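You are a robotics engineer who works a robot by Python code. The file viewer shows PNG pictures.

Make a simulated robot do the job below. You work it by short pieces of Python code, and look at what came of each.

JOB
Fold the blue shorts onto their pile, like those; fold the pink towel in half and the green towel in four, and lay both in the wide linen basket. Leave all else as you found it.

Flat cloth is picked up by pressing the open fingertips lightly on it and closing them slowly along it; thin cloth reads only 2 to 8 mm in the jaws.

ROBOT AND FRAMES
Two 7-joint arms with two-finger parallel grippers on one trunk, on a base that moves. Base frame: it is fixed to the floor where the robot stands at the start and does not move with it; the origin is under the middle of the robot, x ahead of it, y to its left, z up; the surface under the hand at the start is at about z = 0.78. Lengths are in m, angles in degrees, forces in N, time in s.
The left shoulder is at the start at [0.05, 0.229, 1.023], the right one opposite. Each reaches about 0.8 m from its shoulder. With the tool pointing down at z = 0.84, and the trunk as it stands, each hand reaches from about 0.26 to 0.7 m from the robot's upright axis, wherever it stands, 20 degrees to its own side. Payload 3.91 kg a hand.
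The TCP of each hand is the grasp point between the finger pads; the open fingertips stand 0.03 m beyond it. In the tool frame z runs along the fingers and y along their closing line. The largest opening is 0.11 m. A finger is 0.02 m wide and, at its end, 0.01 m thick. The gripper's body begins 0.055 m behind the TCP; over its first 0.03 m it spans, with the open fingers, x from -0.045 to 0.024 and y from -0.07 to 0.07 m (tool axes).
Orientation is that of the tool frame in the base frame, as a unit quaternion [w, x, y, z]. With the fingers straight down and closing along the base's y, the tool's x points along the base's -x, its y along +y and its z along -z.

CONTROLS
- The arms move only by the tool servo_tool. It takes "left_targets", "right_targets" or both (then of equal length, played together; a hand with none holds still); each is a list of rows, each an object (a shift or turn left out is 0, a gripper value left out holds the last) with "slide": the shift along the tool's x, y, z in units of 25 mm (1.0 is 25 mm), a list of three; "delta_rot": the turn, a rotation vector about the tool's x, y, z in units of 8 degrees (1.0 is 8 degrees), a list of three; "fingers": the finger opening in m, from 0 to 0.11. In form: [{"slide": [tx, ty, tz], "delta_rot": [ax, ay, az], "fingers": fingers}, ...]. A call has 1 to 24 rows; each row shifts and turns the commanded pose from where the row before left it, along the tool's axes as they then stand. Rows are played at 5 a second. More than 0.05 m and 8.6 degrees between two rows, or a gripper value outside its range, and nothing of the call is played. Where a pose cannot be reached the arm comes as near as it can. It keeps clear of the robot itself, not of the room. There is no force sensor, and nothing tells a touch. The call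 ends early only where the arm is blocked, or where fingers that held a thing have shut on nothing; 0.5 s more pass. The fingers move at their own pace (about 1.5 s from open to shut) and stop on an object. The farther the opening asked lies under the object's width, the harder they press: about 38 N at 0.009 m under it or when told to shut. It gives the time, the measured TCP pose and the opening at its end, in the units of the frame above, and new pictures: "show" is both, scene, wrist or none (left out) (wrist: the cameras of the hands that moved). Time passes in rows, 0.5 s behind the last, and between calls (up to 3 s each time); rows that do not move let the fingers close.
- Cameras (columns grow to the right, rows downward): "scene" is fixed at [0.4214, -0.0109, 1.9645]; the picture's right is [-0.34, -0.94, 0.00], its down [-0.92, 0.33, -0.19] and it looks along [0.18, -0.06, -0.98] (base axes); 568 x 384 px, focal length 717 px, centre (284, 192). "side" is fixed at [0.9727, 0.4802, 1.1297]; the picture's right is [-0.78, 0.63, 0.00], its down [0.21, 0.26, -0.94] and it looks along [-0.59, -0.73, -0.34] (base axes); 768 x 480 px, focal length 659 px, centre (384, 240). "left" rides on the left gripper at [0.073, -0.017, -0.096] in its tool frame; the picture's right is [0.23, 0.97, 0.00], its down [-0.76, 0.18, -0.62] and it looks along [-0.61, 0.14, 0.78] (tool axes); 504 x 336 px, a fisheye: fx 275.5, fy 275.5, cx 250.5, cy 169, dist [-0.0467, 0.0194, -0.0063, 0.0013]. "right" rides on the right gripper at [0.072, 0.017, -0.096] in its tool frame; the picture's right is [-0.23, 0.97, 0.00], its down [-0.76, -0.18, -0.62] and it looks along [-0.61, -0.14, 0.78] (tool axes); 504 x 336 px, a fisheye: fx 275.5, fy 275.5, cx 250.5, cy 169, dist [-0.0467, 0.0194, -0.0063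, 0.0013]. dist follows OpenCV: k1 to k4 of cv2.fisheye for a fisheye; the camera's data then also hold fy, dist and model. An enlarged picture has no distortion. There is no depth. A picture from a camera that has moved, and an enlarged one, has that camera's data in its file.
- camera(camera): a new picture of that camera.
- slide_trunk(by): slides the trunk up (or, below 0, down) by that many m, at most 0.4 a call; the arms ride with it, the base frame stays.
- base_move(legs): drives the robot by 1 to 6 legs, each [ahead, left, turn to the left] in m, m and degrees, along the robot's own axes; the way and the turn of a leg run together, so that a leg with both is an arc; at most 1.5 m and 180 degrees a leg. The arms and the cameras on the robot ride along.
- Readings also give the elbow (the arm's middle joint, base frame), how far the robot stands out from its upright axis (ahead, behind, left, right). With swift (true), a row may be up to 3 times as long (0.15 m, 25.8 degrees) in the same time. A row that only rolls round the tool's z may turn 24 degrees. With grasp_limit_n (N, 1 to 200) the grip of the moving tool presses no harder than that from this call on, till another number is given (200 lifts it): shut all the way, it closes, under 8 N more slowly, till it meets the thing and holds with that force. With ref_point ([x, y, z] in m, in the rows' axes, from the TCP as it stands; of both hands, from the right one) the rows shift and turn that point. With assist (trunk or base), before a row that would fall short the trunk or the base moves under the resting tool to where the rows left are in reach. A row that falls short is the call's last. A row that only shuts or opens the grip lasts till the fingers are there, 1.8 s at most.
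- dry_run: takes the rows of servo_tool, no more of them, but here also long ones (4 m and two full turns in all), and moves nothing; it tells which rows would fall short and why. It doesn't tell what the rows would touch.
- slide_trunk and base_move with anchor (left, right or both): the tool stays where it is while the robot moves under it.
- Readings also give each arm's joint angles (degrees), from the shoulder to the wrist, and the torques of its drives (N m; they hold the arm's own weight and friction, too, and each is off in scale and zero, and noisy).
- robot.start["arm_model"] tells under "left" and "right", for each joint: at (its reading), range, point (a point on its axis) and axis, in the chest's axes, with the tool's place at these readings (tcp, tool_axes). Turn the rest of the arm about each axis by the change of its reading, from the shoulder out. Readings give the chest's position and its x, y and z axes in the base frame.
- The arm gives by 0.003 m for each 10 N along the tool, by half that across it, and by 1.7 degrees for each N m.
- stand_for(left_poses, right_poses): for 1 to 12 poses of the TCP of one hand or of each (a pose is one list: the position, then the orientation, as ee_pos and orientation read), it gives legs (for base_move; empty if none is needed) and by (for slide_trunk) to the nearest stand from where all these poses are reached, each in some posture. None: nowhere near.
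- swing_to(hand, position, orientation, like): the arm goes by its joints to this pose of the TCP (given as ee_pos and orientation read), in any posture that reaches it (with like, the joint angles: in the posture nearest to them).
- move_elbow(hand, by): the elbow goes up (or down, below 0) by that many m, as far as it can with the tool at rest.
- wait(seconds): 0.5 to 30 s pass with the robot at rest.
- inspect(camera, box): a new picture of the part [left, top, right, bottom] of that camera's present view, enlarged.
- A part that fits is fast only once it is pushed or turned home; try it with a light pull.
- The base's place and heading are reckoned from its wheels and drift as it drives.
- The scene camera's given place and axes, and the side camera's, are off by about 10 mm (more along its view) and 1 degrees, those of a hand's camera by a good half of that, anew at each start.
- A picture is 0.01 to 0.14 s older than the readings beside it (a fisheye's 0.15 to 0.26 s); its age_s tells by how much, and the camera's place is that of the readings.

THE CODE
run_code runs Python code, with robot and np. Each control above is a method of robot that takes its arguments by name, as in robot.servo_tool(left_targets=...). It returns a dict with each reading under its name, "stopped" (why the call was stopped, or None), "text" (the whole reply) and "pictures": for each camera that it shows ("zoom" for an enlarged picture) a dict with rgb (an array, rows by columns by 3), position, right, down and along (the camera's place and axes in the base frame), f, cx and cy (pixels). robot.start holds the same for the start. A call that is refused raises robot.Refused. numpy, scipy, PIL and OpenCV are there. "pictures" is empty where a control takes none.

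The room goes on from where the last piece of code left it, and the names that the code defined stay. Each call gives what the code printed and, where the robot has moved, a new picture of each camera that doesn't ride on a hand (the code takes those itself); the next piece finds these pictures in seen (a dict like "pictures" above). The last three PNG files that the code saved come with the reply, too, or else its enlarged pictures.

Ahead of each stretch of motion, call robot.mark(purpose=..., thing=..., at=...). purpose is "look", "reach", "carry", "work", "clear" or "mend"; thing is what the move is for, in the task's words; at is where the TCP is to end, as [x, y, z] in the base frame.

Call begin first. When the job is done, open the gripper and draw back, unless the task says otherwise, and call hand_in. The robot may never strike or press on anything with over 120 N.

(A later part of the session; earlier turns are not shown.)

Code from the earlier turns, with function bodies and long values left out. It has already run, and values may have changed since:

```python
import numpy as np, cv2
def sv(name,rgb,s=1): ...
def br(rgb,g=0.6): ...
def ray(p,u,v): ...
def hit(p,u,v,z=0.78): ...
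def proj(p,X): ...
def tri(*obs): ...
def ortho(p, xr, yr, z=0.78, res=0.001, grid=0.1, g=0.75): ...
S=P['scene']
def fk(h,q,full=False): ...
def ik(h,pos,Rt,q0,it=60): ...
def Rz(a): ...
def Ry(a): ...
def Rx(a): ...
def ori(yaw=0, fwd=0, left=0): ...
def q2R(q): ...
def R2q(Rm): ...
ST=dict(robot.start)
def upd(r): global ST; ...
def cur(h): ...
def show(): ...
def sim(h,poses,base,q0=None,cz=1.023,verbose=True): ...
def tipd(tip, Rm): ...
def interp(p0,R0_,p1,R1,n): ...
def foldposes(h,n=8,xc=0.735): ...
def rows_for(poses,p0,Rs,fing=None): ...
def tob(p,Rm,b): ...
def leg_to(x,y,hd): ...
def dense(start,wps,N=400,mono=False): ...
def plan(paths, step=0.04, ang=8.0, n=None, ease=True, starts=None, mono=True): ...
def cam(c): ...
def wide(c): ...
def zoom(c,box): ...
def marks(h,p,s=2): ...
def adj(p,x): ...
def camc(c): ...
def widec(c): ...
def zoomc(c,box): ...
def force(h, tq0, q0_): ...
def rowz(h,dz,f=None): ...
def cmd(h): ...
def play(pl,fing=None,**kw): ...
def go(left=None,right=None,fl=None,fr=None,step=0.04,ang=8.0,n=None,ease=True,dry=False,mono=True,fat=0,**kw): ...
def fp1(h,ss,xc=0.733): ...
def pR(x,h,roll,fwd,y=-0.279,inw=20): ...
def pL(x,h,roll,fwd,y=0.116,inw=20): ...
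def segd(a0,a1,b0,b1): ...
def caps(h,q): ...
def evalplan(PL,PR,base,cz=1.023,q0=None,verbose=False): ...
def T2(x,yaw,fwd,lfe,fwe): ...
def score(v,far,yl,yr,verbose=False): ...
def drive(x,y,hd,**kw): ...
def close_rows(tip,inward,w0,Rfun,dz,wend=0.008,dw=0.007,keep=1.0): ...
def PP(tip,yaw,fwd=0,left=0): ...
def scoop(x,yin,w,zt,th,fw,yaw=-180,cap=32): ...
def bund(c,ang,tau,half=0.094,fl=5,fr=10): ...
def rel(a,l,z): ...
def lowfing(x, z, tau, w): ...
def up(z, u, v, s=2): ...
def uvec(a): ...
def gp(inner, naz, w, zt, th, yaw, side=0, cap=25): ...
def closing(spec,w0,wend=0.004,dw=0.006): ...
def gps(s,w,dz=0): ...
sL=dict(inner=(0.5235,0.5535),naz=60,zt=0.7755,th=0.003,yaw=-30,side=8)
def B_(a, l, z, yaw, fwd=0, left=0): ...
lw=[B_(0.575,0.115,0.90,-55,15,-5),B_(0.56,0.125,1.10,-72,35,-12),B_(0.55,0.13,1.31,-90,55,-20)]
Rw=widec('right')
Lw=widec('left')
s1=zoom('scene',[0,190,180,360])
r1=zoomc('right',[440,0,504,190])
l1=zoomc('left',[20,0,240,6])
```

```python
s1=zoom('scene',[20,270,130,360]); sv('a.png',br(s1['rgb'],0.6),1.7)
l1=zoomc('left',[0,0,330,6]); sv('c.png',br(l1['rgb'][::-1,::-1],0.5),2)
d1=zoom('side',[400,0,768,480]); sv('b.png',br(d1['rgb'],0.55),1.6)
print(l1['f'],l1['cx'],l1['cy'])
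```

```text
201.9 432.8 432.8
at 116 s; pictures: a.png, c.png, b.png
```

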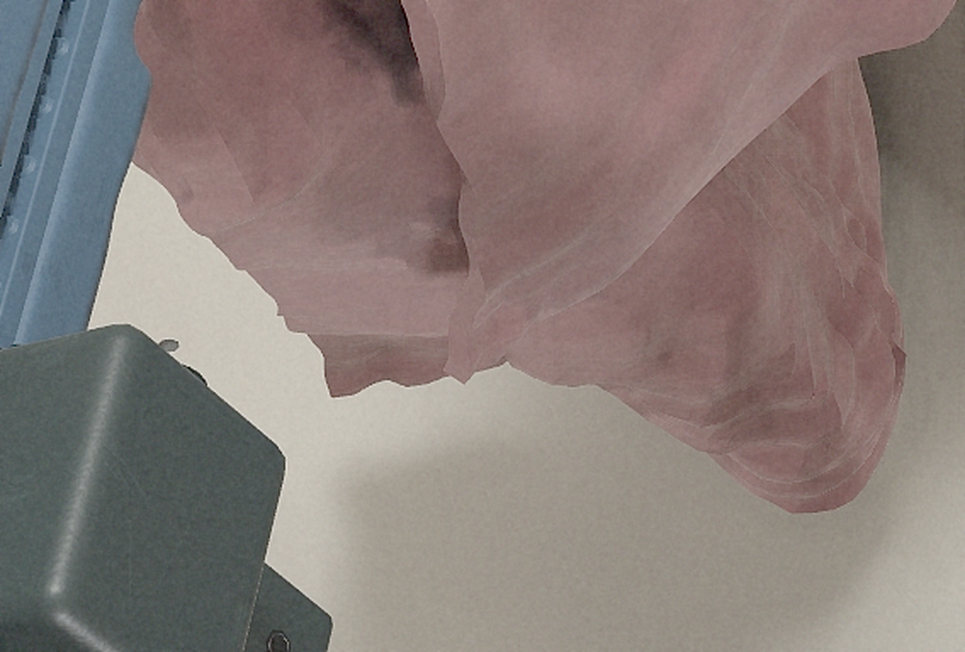

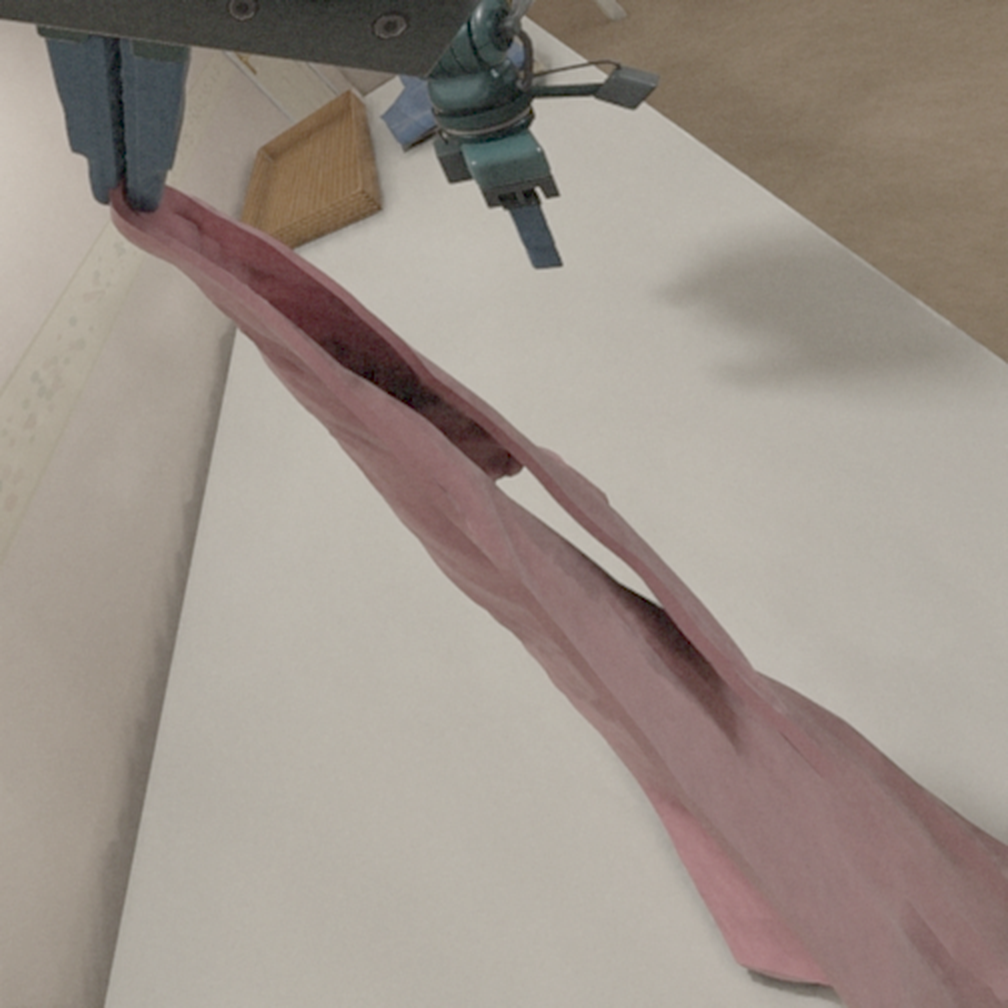

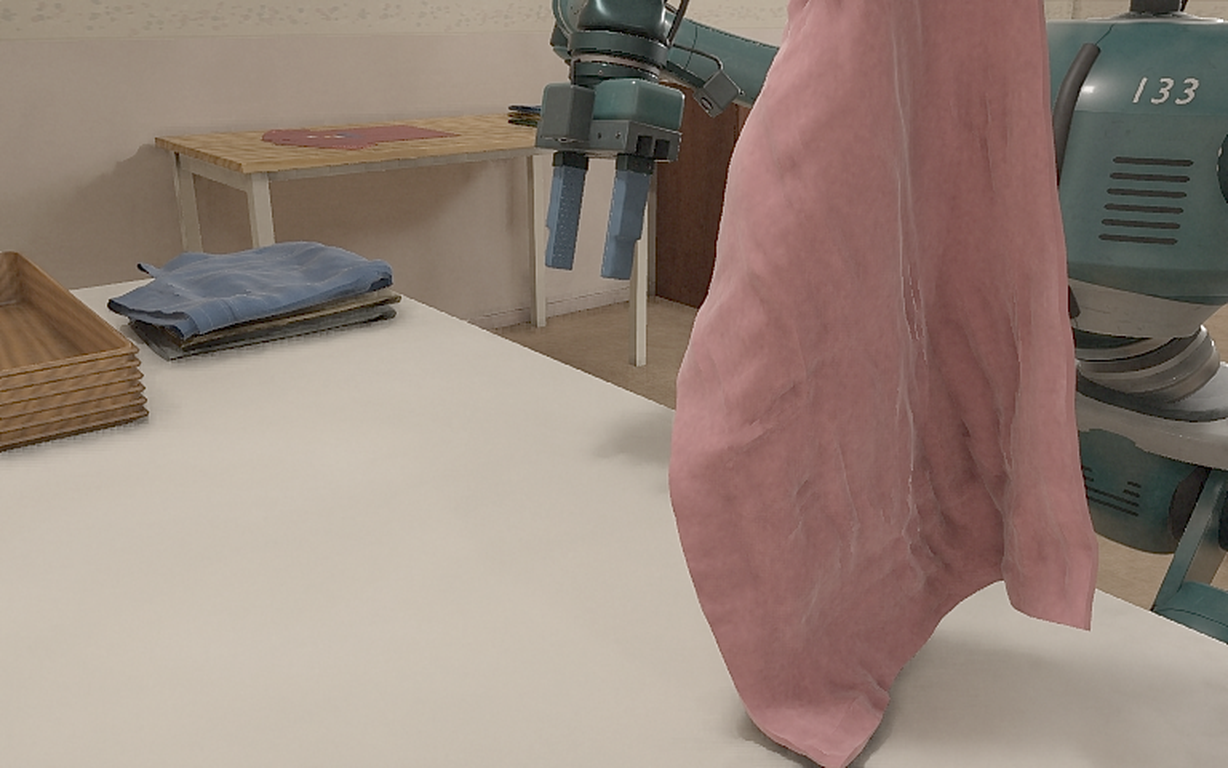

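```python
def px(z,u,v,s): return (z,u/s-0.5,v/s-0.5)
print('C3',tri(px(s1,465,382,1.7),px(d1,1071,312,1.6)))
print('C3 w/ left',tri(px(s1,465,382,1.7),up(l1,800,745)))
print('long corner',tri(px(s1,331,396,1.7),px(d1,1090,629,1.6)))
print('low',hit(*px(d1,840,766,1.6),0.782),hit(S,127,207,0.782))
pos,Rm=cur('right')
for sy in(-1,1):
    X=pos+Rm@np.array([0,sy*0.035,0.03]); print(X.round(3),(proj(d1,X)*1.6).round())
pos,Rm=cur('left'); X=pos+0.03*Rm[:,2]; print(X,proj(S,X))
s2=zoom('scene',[0,220,60,280]); sv('a.png',br(s2['rgb'],0.6),1.5); print(proj(s2,X)*1.5)
sv('b.png',br(zoom('side',[640,140,720,230])['rgb'],0.5),1.5)
```

```text
C3 (array([0.5252, 0.2506, 1.0008]), array([0.0018, 0.0018]))
C3 w/ left (array([0.5143, 0.225 , 1.0883]), array([0.0022, 0.0022]))
long corner (array([0.5502, 0.3038, 0.8716]), array([0.0075, 0.0075]))
low [0.62204241 0.22049777 0.782     ] [0.70177272 0.16785104 0.782     ]
[ 0.518 -0.142  0.95 ] [564. 265.]
[ 0.522 -0.073  0.955] [620. 276.]
[0.56990156 0.18329484 1.30985957] [ 29.90305229 248.34414589]
[287.25014126 272.06370071]
at 116 s; pictures: a.png, b.png
```

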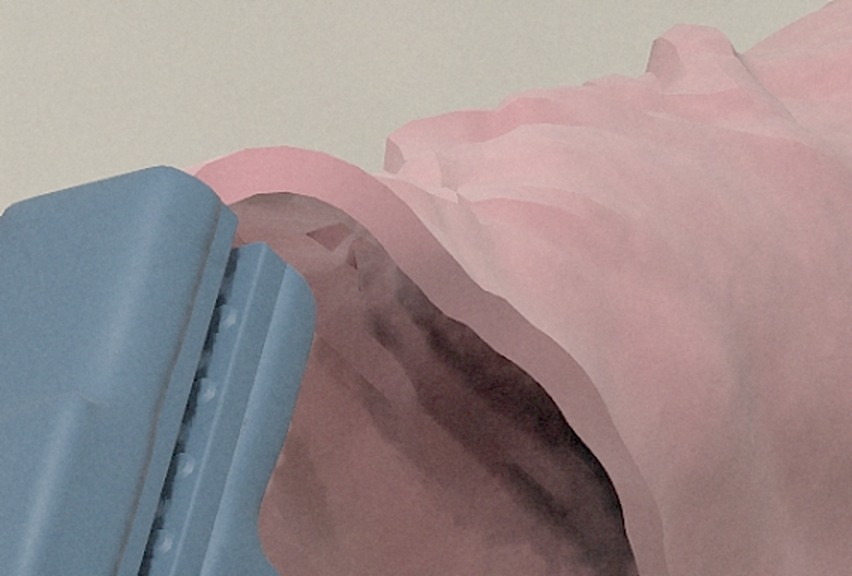

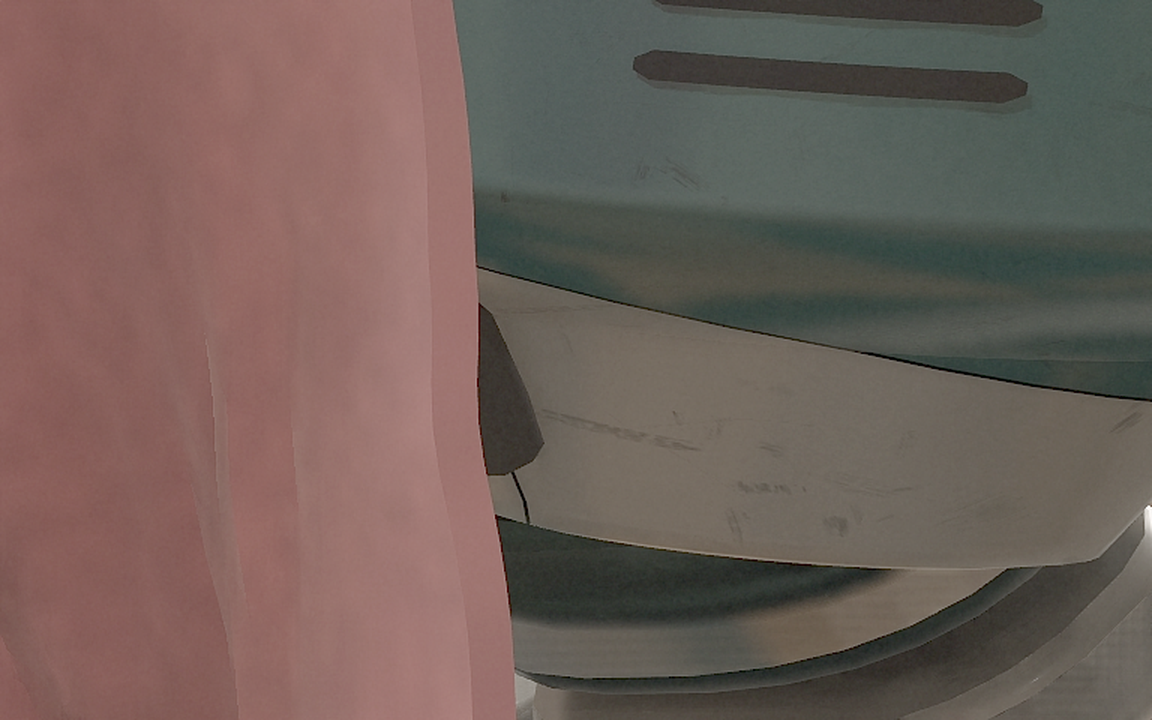

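```python
def TP(tip,Rm): return (np.array(tip,float)-0.03*Rm[:,2],Rm)
def aim(az,tilt,roll=0):
    # tool tipped by tilt toward azimuth az; roll 0: camera on the upper side; roll is about the vertical before tipping
    return ori(az-180+roll,tilt*np.cos(np.radians(az)),tilt*np.sin(np.radians(az)))
lw=[TP((0.555,0.183,1.355),ori(-35,58,-18)),TP((0.545,0.183,1.365),ori(30,60,-15))]
rw=[TP((0.50,-0.08,1.02),ori(-55,20,35)),TP((0.47,-0.04,1.12),aim(68,72))]
if go(lw,rw,dry=True):
    robot.mark(purpose='reach',thing='pink towel',at=[float(v) for v in rw[-1][0]])
    go(lw,rw,fr=0.05,ang=7.5); show()
    Rw=widec('right'); sv('b.png',br(Rw['rgb'],0.6),2)
    s1=zoom('scene',[0,190,200,370]); sv('a.png',br(s1['rgb'],0.6),1.7)
```

```text
18 rows: every row is in reach
left 19 rows; off [ 0.2 -1.   0.5] mm 0.2 deg; w 0.0025
right 19 rows; off [-0.  -0.6 -0.1] mm 0.1 deg; w 0.0503
left [0.5195 0.1884 1.3797] z [ 0.85 -0.21 -0.47] x [-0.5  -0.59 -0.63] w 0.0025 q [138.4, 26.1, -73.2, 67.0, 84.4, -88.2, 76.3] tq [9.72, -0.99, 3.76, -1.87, -0.37, 1.0, 0.1]
right [ 0.4593 -0.0671  1.1292] z [ 0.36  0.88 -0.31] x [0.11 0.29 0.95] w 0.0503 q [110.0, 64.3, -81.7, 113.8, -48.7, 40.8, -21.6] tq [9.96, -3.28, 7.61, -2.83, 0.22, -0.8, 0.01]
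base [0.0191, 0.0576, -0.3] chest [0.0211, 0.0545, 1.0238] out [0.53, 0.3, 0.42, 0.56] t 120.3 stopped None
at 122 s; pictures: scene, side, b.png, a.png
```

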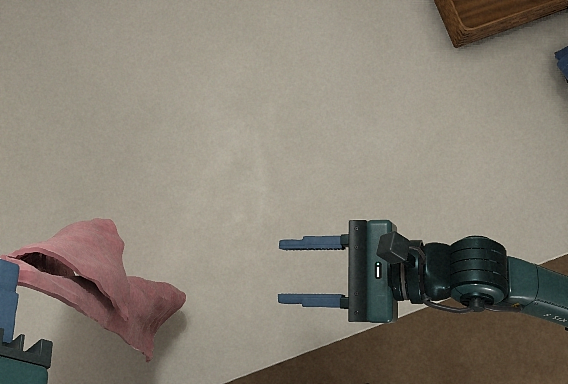

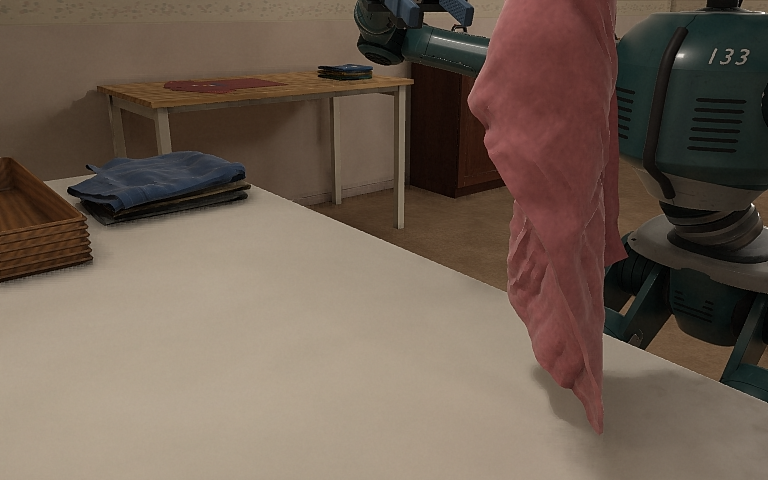

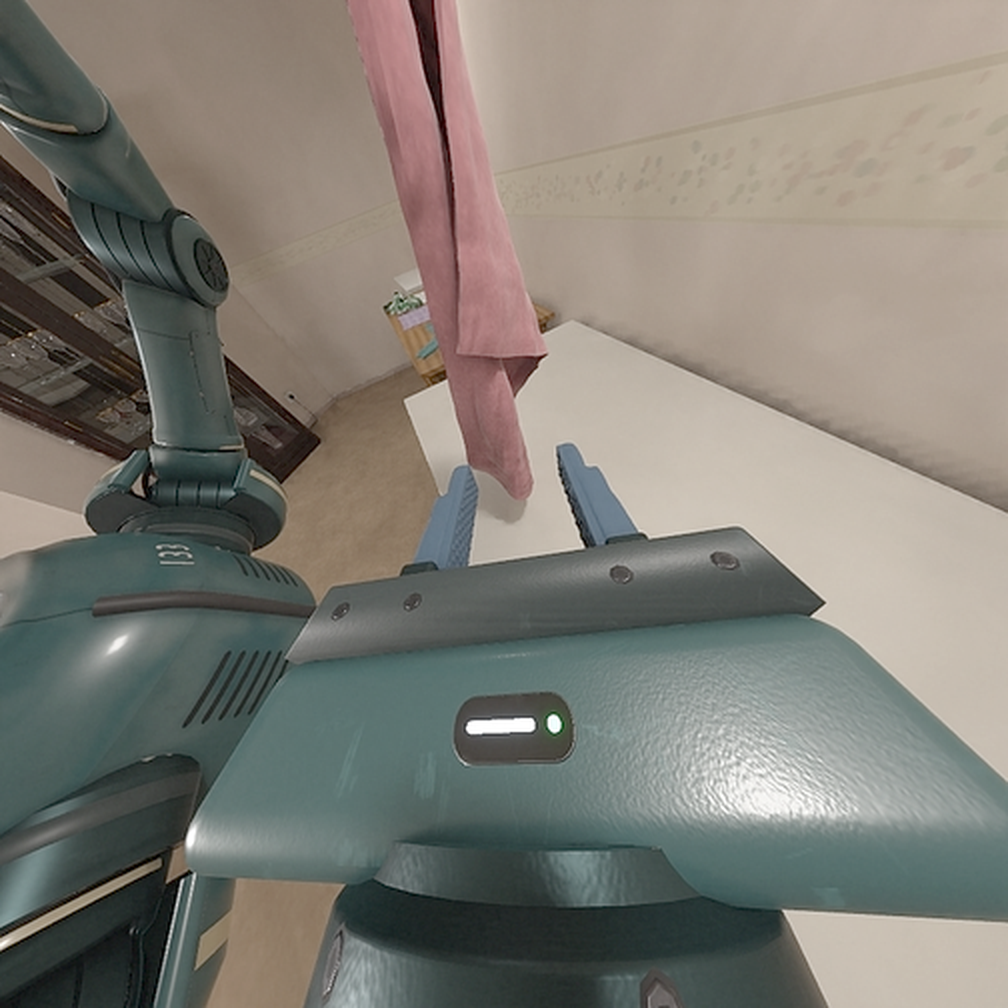

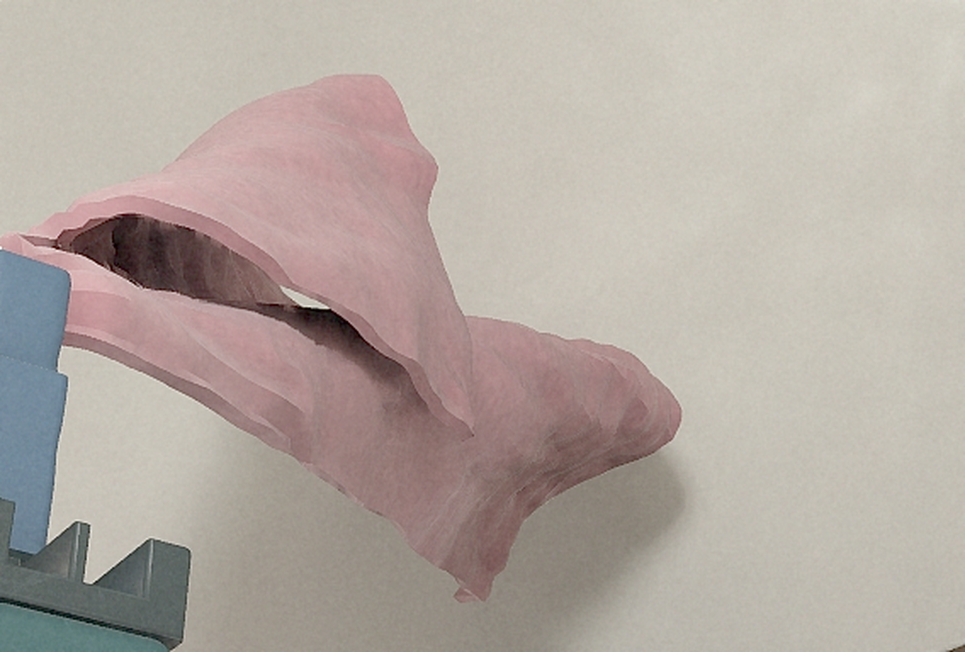

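```python
s1=zoom('scene',[30,200,200,370]); sv('a.png',br(s1['rgb'],0.6),1.7)
r1=zoomc('right',[160,0,330,100]); sv('b.png',br(r1['rgb'],0.6),2)
d1=zoom('side',[420,0,700,300]); sv('c.png',br(d1['rgb'],0.55),1.5)
```

```text
at 124 s; pictures: a.png, b.png, c.png
```

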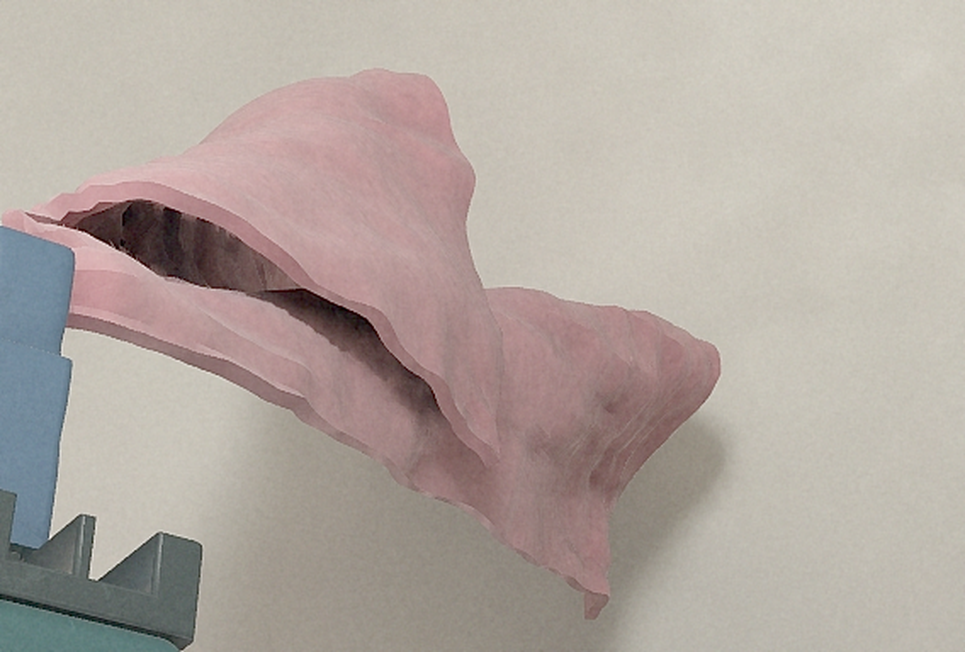

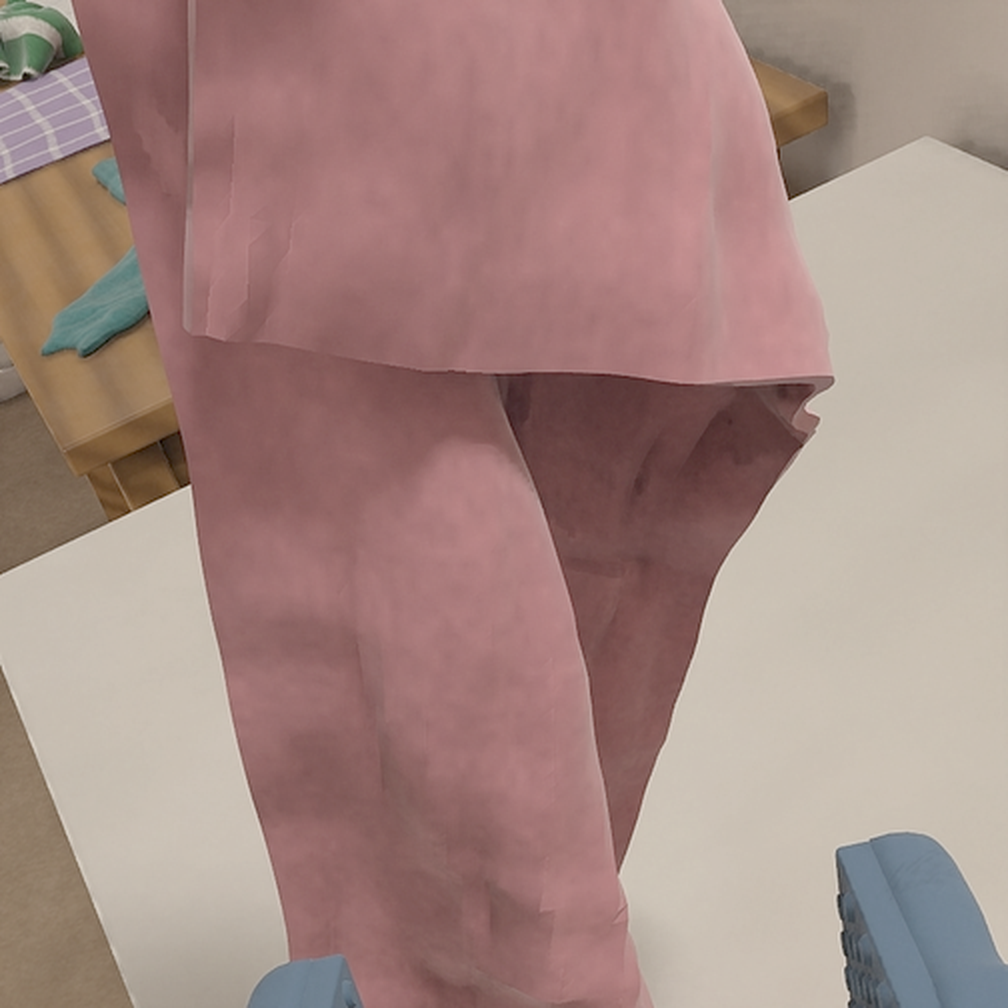

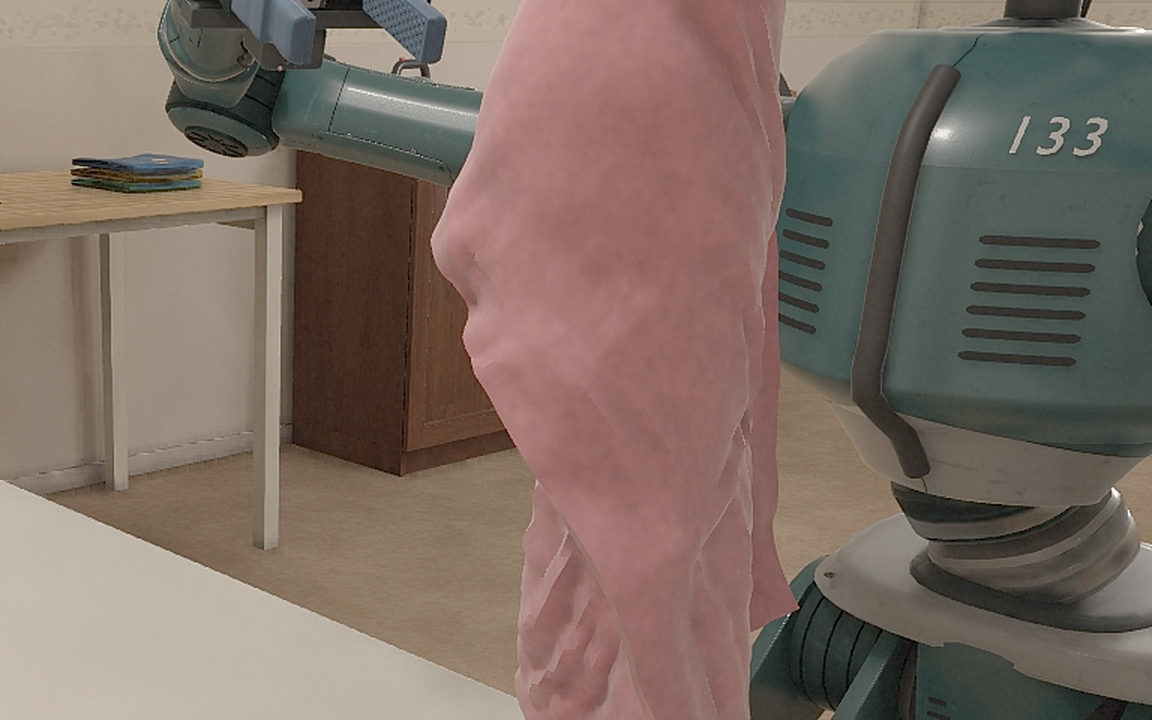

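```python
s3=zoom('scene',[260,225,360,320]); sv('a.png',br(s3['rgb'],0.6),1.5)
pos,Rm=cur('right'); w=ST['right_width']
T=[pos+Rm@np.array([0.01,sy*w/2,0.03]) for sy in(-1,1)]
for X in T: print(X.round(4),(proj(s3,X)+0.5)*1.5)
def shifted(p,d): q=dict(p); q['position']=np.array(p['position'])+d; return q
for d in ([0,0,0],[-0.015,-0.012,0]):
    s1c=shifted(s1,d)
    print('corner',tri(px(s1c,495,467,1.7),px(r1,186,331,2)),'bend',tri(px(s1c,474,180,1.7),px(r1,833,378,2)))
```

```text
[ 0.4478 -0.0284  1.1294] [308.83961289 478.55203055]
[ 0.4944 -0.0472  1.1295] [318.63593496 214.08263295]
corner (array([0.4876, 0.1562, 1.1166]), array([0.005, 0.005])) bend (array([0.5997, 0.139 , 1.0617]), array([0.0128, 0.0128]))
corner (array([0.479 , 0.1425, 1.1217]), array([0.0018, 0.0018])) bend (array([0.5859, 0.1235, 1.0721]), array([0.0163, 0.0163]))
at 124 s; pictures: a.png
```

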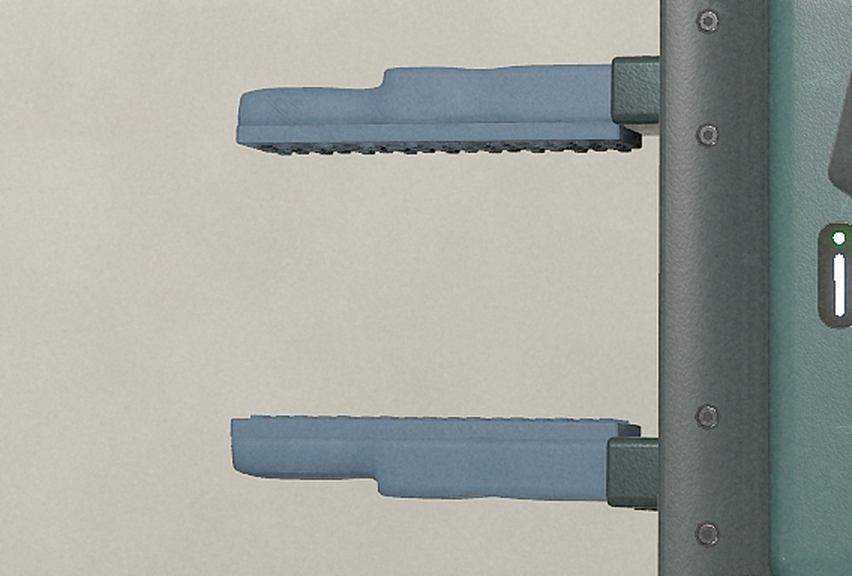

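```python
Rg=aim(20,72); tg=np.array([0.507,0.146,1.124])
rw=[TP((0.435,0.045,1.14),aim(42,72)),TP(tg-0.065*Rg[:,2],Rg)]
if go(rw and None,rw,dry=True):
    robot.mark(purpose='reach',thing='pink towel',at=[float(v) for v in TP(tg,Rg)[0]])
    go(None,rw,fr=0.04,step=0.03); show()
    s1=zoom('scene',[60,250,220,384]); sv('a.png',br(s1['rgb'],0.6),1.7)
    r1=zoomc('right',[160,0,350,190]); sv('b.png',br(r1['rgb'],0.6),2)
```

```text
8 rows: every row is in reach
right 9 rows; off [-0.9 -0.2 -0.6] mm 0.3 deg; w 0.0403
left [0.5194 0.1881 1.3792] z [ 0.85 -0.21 -0.47] x [-0.5  -0.59 -0.64] w 0.0025 q [138.4, 26.2, -73.2, 67.1, 84.4, -88.1, 76.2] tq [9.07, -0.36, 3.58, -1.81, -0.45, 0.93, 0.15]
right [0.4212 0.1149 1.1528] z [ 0.89  0.32 -0.31] x [0.29 0.11 0.95] w 0.0403 q [142.0, 15.9, -95.2, 118.3, -115.5, 70.9, 97.1] tq [8.93, 2.54, 5.62, -5.23, -0.94, 0.04, 0.0]
base [0.0191, 0.0576, -0.3] chest [0.0211, 0.0544, 1.0236] out [0.53, 0.3, 0.42, 0.35] t 126.7 stopped None
at 127 s; pictures: scene, side, a.png, b.png
```

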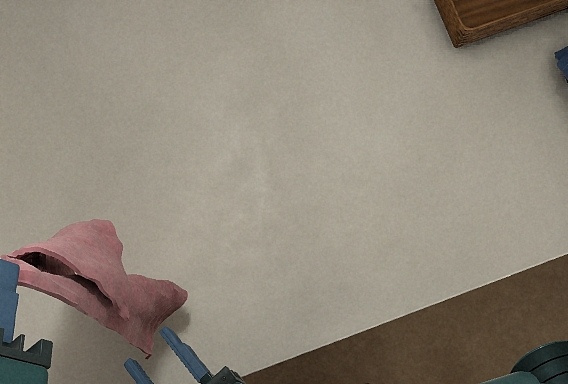

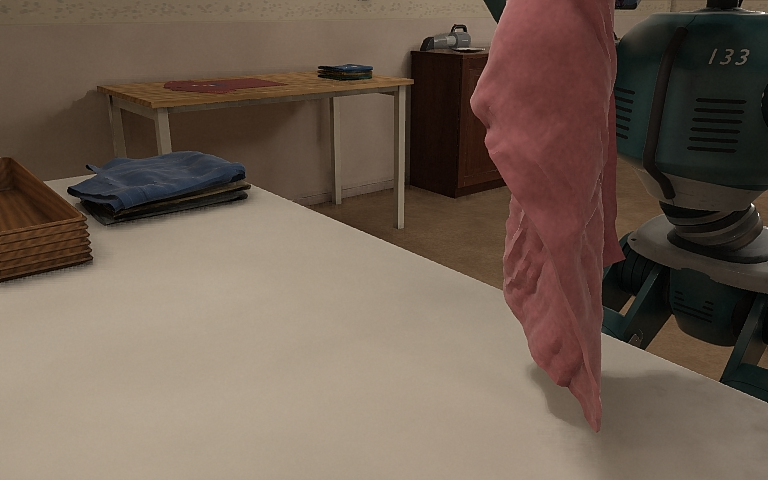

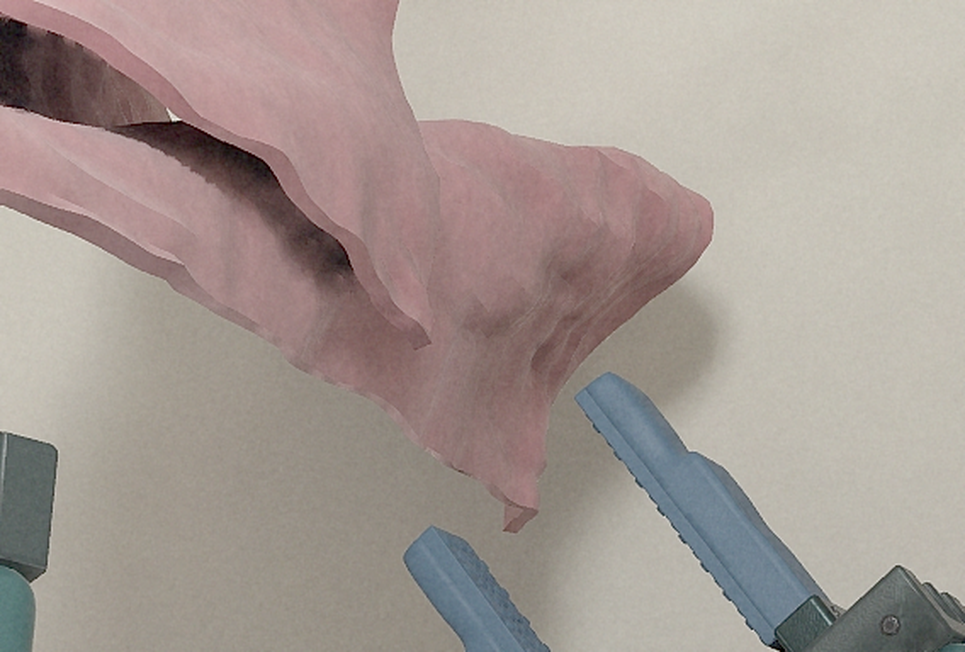

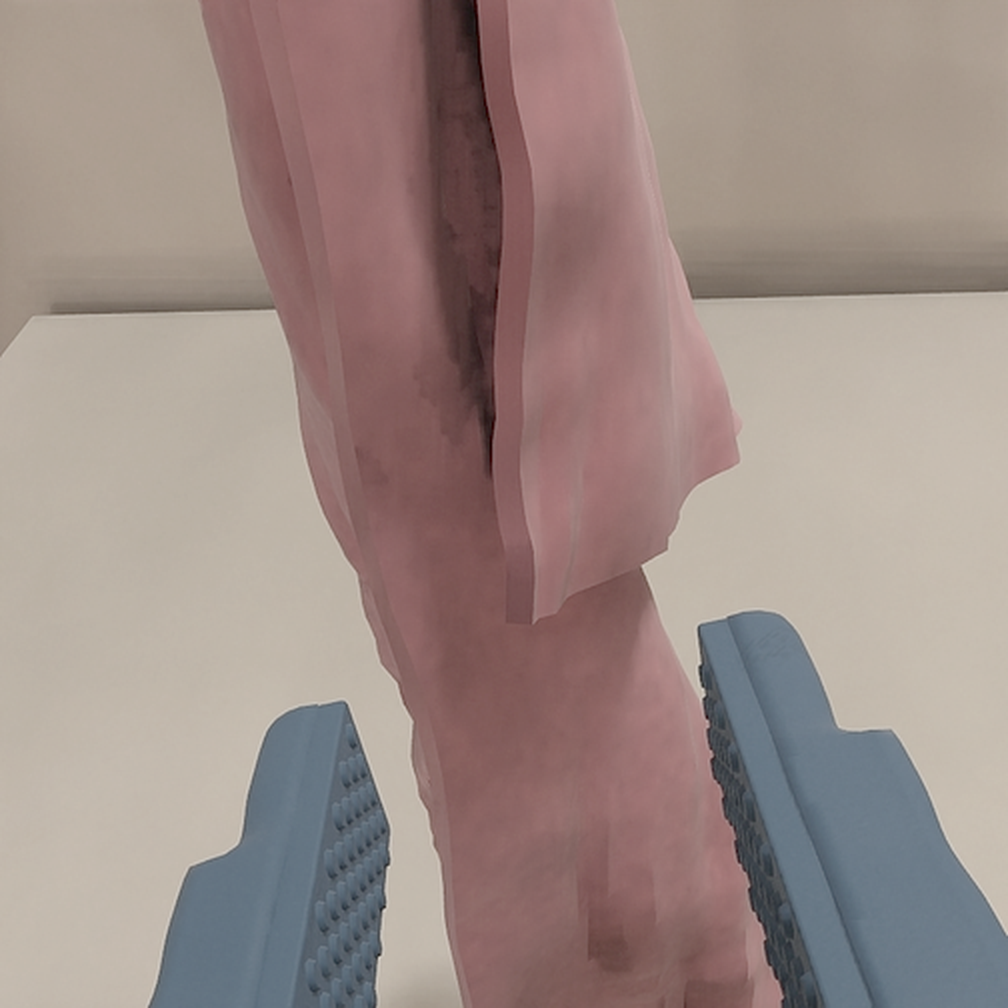

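```python
s1c=shifted(s1,[-0.016,-0.010,0])
Cc,e=tri(px(s1c,423,347,1.7),px(r1,520,623,2)); print(Cc,e)
# the other edge at the corner's height
for v in (400,480,570,660):
    u={400:340,480:352,570:366,660:392}[v]
    best_=min([(tri(px(s1c,a,b,1.7),px(r1,u,v,2))[1][0],a,b) for a,b in [(190+ (420-190)*t,280+(445-280)*t) for t in np.linspace(-0.3,1.3,60)]])
    print(v,tri(px(s1c,best_[1],best_[2],1.7),px(r1,u,v,2)))
print('flap edge',tri(px(s1c,437,180,1.7),px(r1,668,545,2)))
```

```text
[0.4771 0.1391 1.1336] [0.0045 0.0045]
400 (array([0.4361, 0.1263, 1.1987]), array([0.0002, 0.0002]))
480 (array([0.4364, 0.1279, 1.1911]), array([0.0002, 0.0002]))
570 (array([0.4368, 0.1299, 1.1809]), array([0.0001, 0.0001]))
660 (array([0.4375, 0.1318, 1.1682]), array([0.0007, 0.0007]))
flap edge (array([0.5148, 0.1269, 1.1156]), array([0.0051, 0.0051]))
at 127 s; pictures: none, as the robot has not moved
```

```python
print(tri(px(Rw,457,353,2),px(r1,520,623,2)))
tg=np.array([0.505,0.143,1.133])
go(None,[TP(tg-0.035*Rg[:,2],Rg),TP(tg,Rg)],fr=0.036,step=0.018)
s1=zoom('scene',[60,250,220,384]); sv('a.png',br(s1['rgb'],0.6),1.4)
r1=zoomc('right',[160,0,350,190]); sv('b.png',br(r1['rgb'],0.6),1.6)
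```

```text
(array([0.4958, 0.1425, 1.1166]), array([0.0011, 0.0011]))
right 5 rows; off [-0.1 -0.1 -0.5] mm 0.4 deg; w 0.0362
at 130 s; pictures: scene, side, a.png, b.png
```

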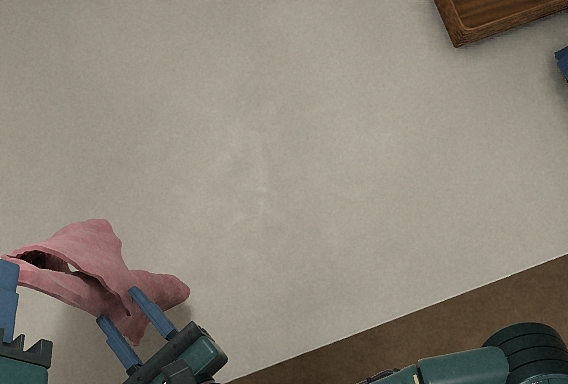

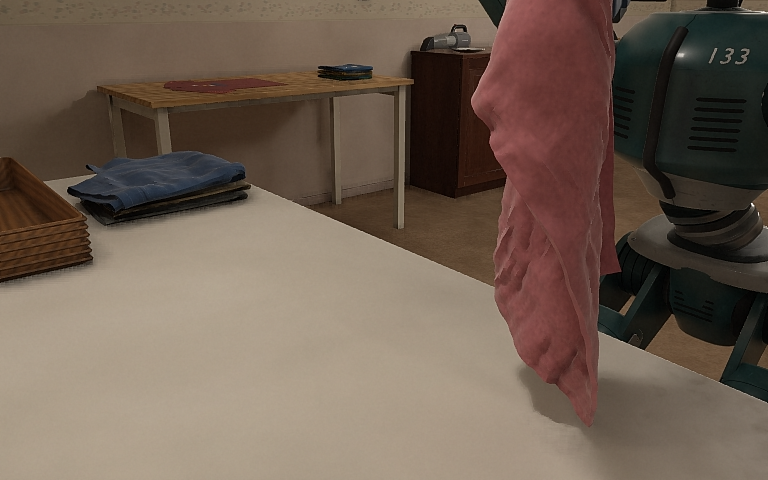

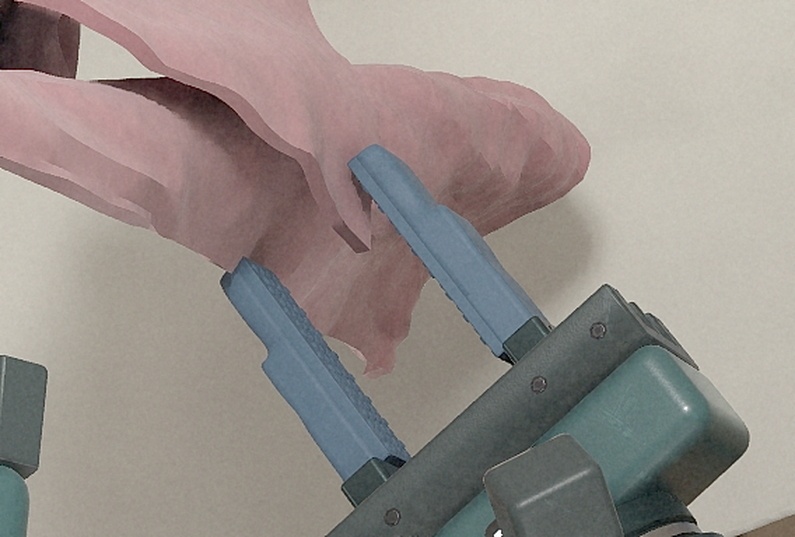

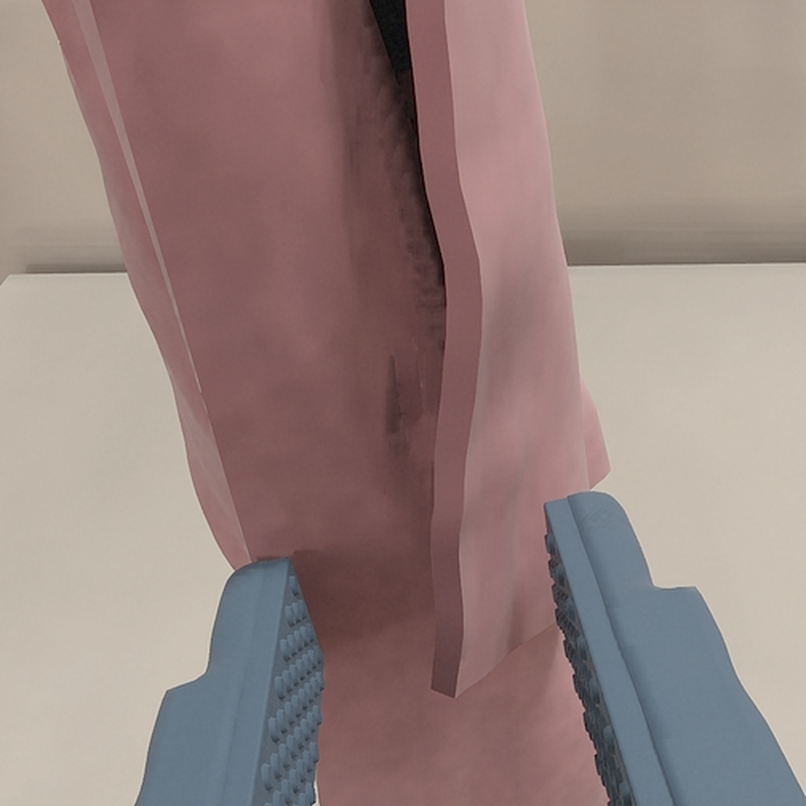

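```python
side_=np.cross(Rg[:,2],[0,0,1]); side_/=np.linalg.norm(side_)
ws=[0.028,0.02,0.012,0.0,0.0,0.0]
ps=[TP(tg+side_*a+Rg[:,2]*b,Rg) for a,b in[(0.003,0.002),(0.006,0.006),(0.008,0.009),(0.008,0.009),(0.008,0.009),(0.008,0.009)]]
play({'right':ps},{'right':ws})
s1=zoom('scene',[60,250,220,384]); sv('a.png',br(s1['rgb'],0.6),1.4)
r1=zoomc('right',[160,0,350,190]); sv('b.png',br(r1['rgb'],0.6),1.6)
tL=cur('left')[0]+0.03*cur('left')[1][:,2]; tR=cur('right')[0]+0.03*cur('right')[1][:,2]; print(tL,tR,np.linalg.norm(tL-tR))
```

```text
right 6 rows; off [ 0.2 -0.6 -0.6] mm 0.3 deg; w 0.0032
[0.54494611 0.18184281 1.36489214] [0.51604397 0.13781585 1.12968026] 0.24103596583655557
at 140 s; pictures: scene, side, a.png, b.png
```

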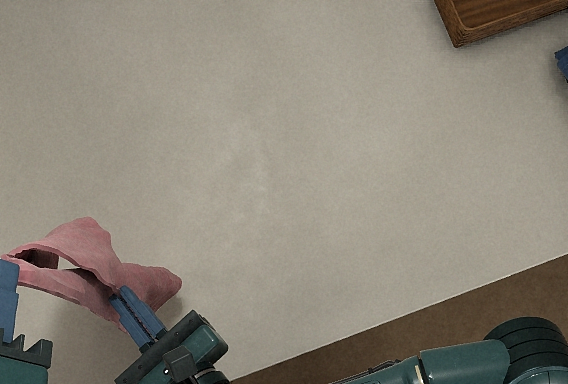

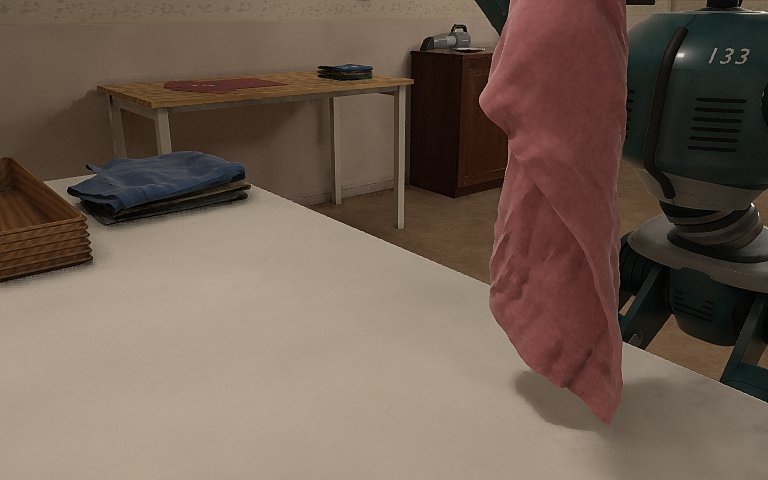

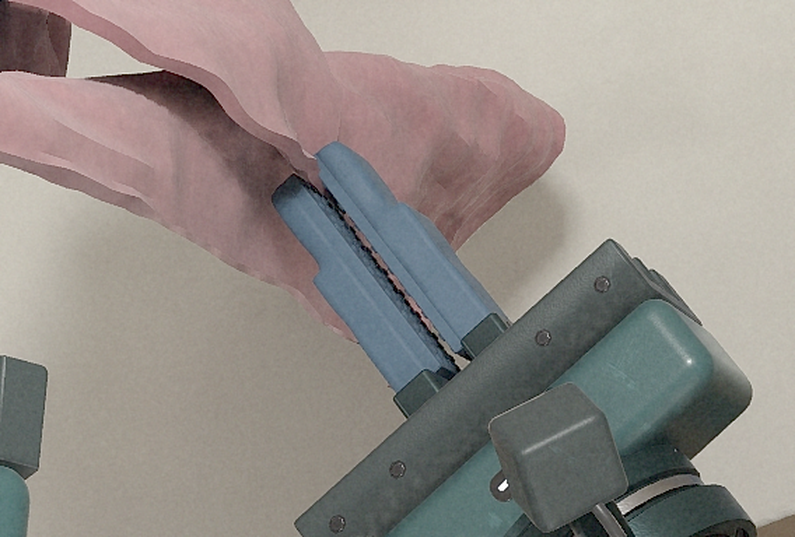

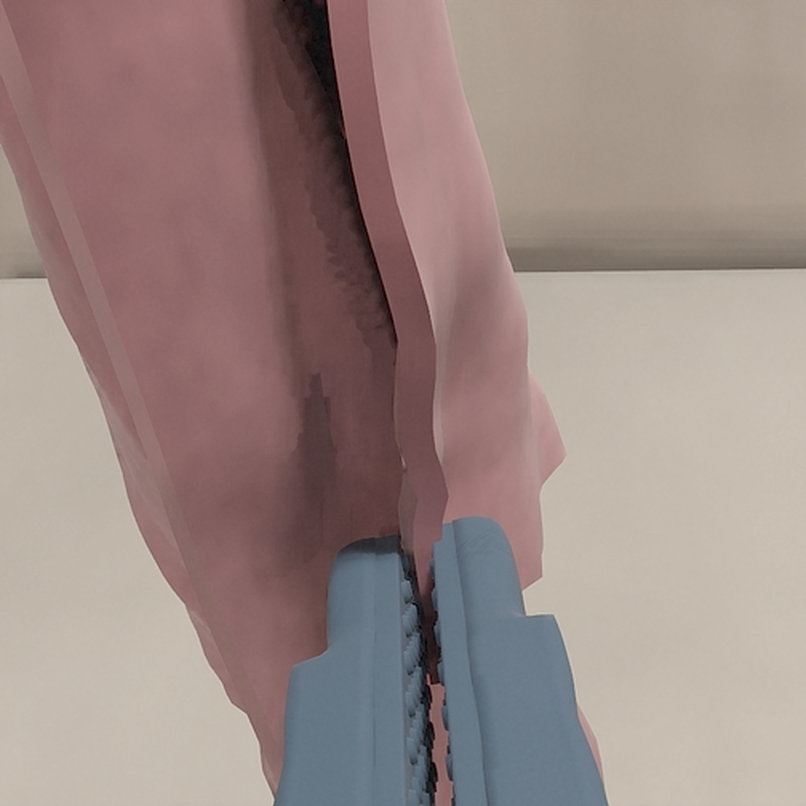

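```python
lw=[TP((0.56,0.20,1.345),ori(-10,57,-18)),TP((0.59,0.215,1.315),ori(-50,54,-22)),TP((0.62,0.22,1.29),ori(-90,50,-25))]
rw=[TP((0.535,0.07,1.158),ori(-140,62,25)),TP((0.575,0.005,1.215),ori(-115,56,20)),TP((0.62,-0.018,1.29),ori(-90,50,10))]
pl=plan({'left':lw,'right':rw},starts={h:cmd(h) for h in('left','right')})
print([round(np.linalg.norm(a[0]+0.03*a[1][:,2]-b[0]-0.03*b[1][:,2]),3) for a,b in zip(pl['left'],pl['right'])])
if go(lw,rw,dry=True):
    robot.mark(purpose='work',thing='pink towel',at=[float(v) for v in rw[-1][0]])
    go(lw,rw,ang=7.5); show()
    sv('a.png',br(cam('side')['rgb'],0.6),1.5)
    Rw=widec('right');Lw=widec('left'); sv('c.png',br(np.hstack([Lw['rgb'][::-1,::-1],Rw['rgb'][::-1,::-1]]),0.6),1.4)
```

```text
[np.float64(0.239), np.float64(0.237), np.float64(0.234), np.float64(0.231), np.float64(0.23), np.float64(0.229), np.float64(0.229), np.float64(0.231), np.float64(0.232), np.float64(0.233), np.float64(0.233), np.float64(0.233), np.float64(0.235), np.float64(0.237), np.float64(0.238), np.float64(0.238)]
16 rows: every row is in reach
left 17 rows; off [-0.2 -1.3  0.1] mm 0.3 deg; w 0.0025
right 17 rows; off [-0.3  0.2 -0.9] mm 0.1 deg; w 0.0032
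left [0.5976 0.2298 1.3069] z [ 0.74 -0.37 -0.56] x [ 0.18  0.91 -0.37] w 0.0025 q [126.1, 30.8, -71.2, 60.8, 91.7, -81.5, -52.5] tq [11.13, -1.45, 3.88, -0.32, -0.17, 0.92, 0.02]
right [ 0.5968 -0.0224  1.308 ] z [ 0.76  0.15 -0.63] x [-0.07  0.99  0.15] w 0.0032 q [139.8, 11.4, -97.7, 49.9, -78.1, 78.1, -49.1] tq [14.27, 1.22, 4.64, -3.57, -0.47, -0.8, 0.15]
base [0.0191, 0.0576, -0.3] chest [0.0212, 0.0545, 1.0241] out [0.61, 0.3, 0.44, 0.34] t 144.3 stopped None
at 146 s; pictures: scene, side, a.png, c.png
```

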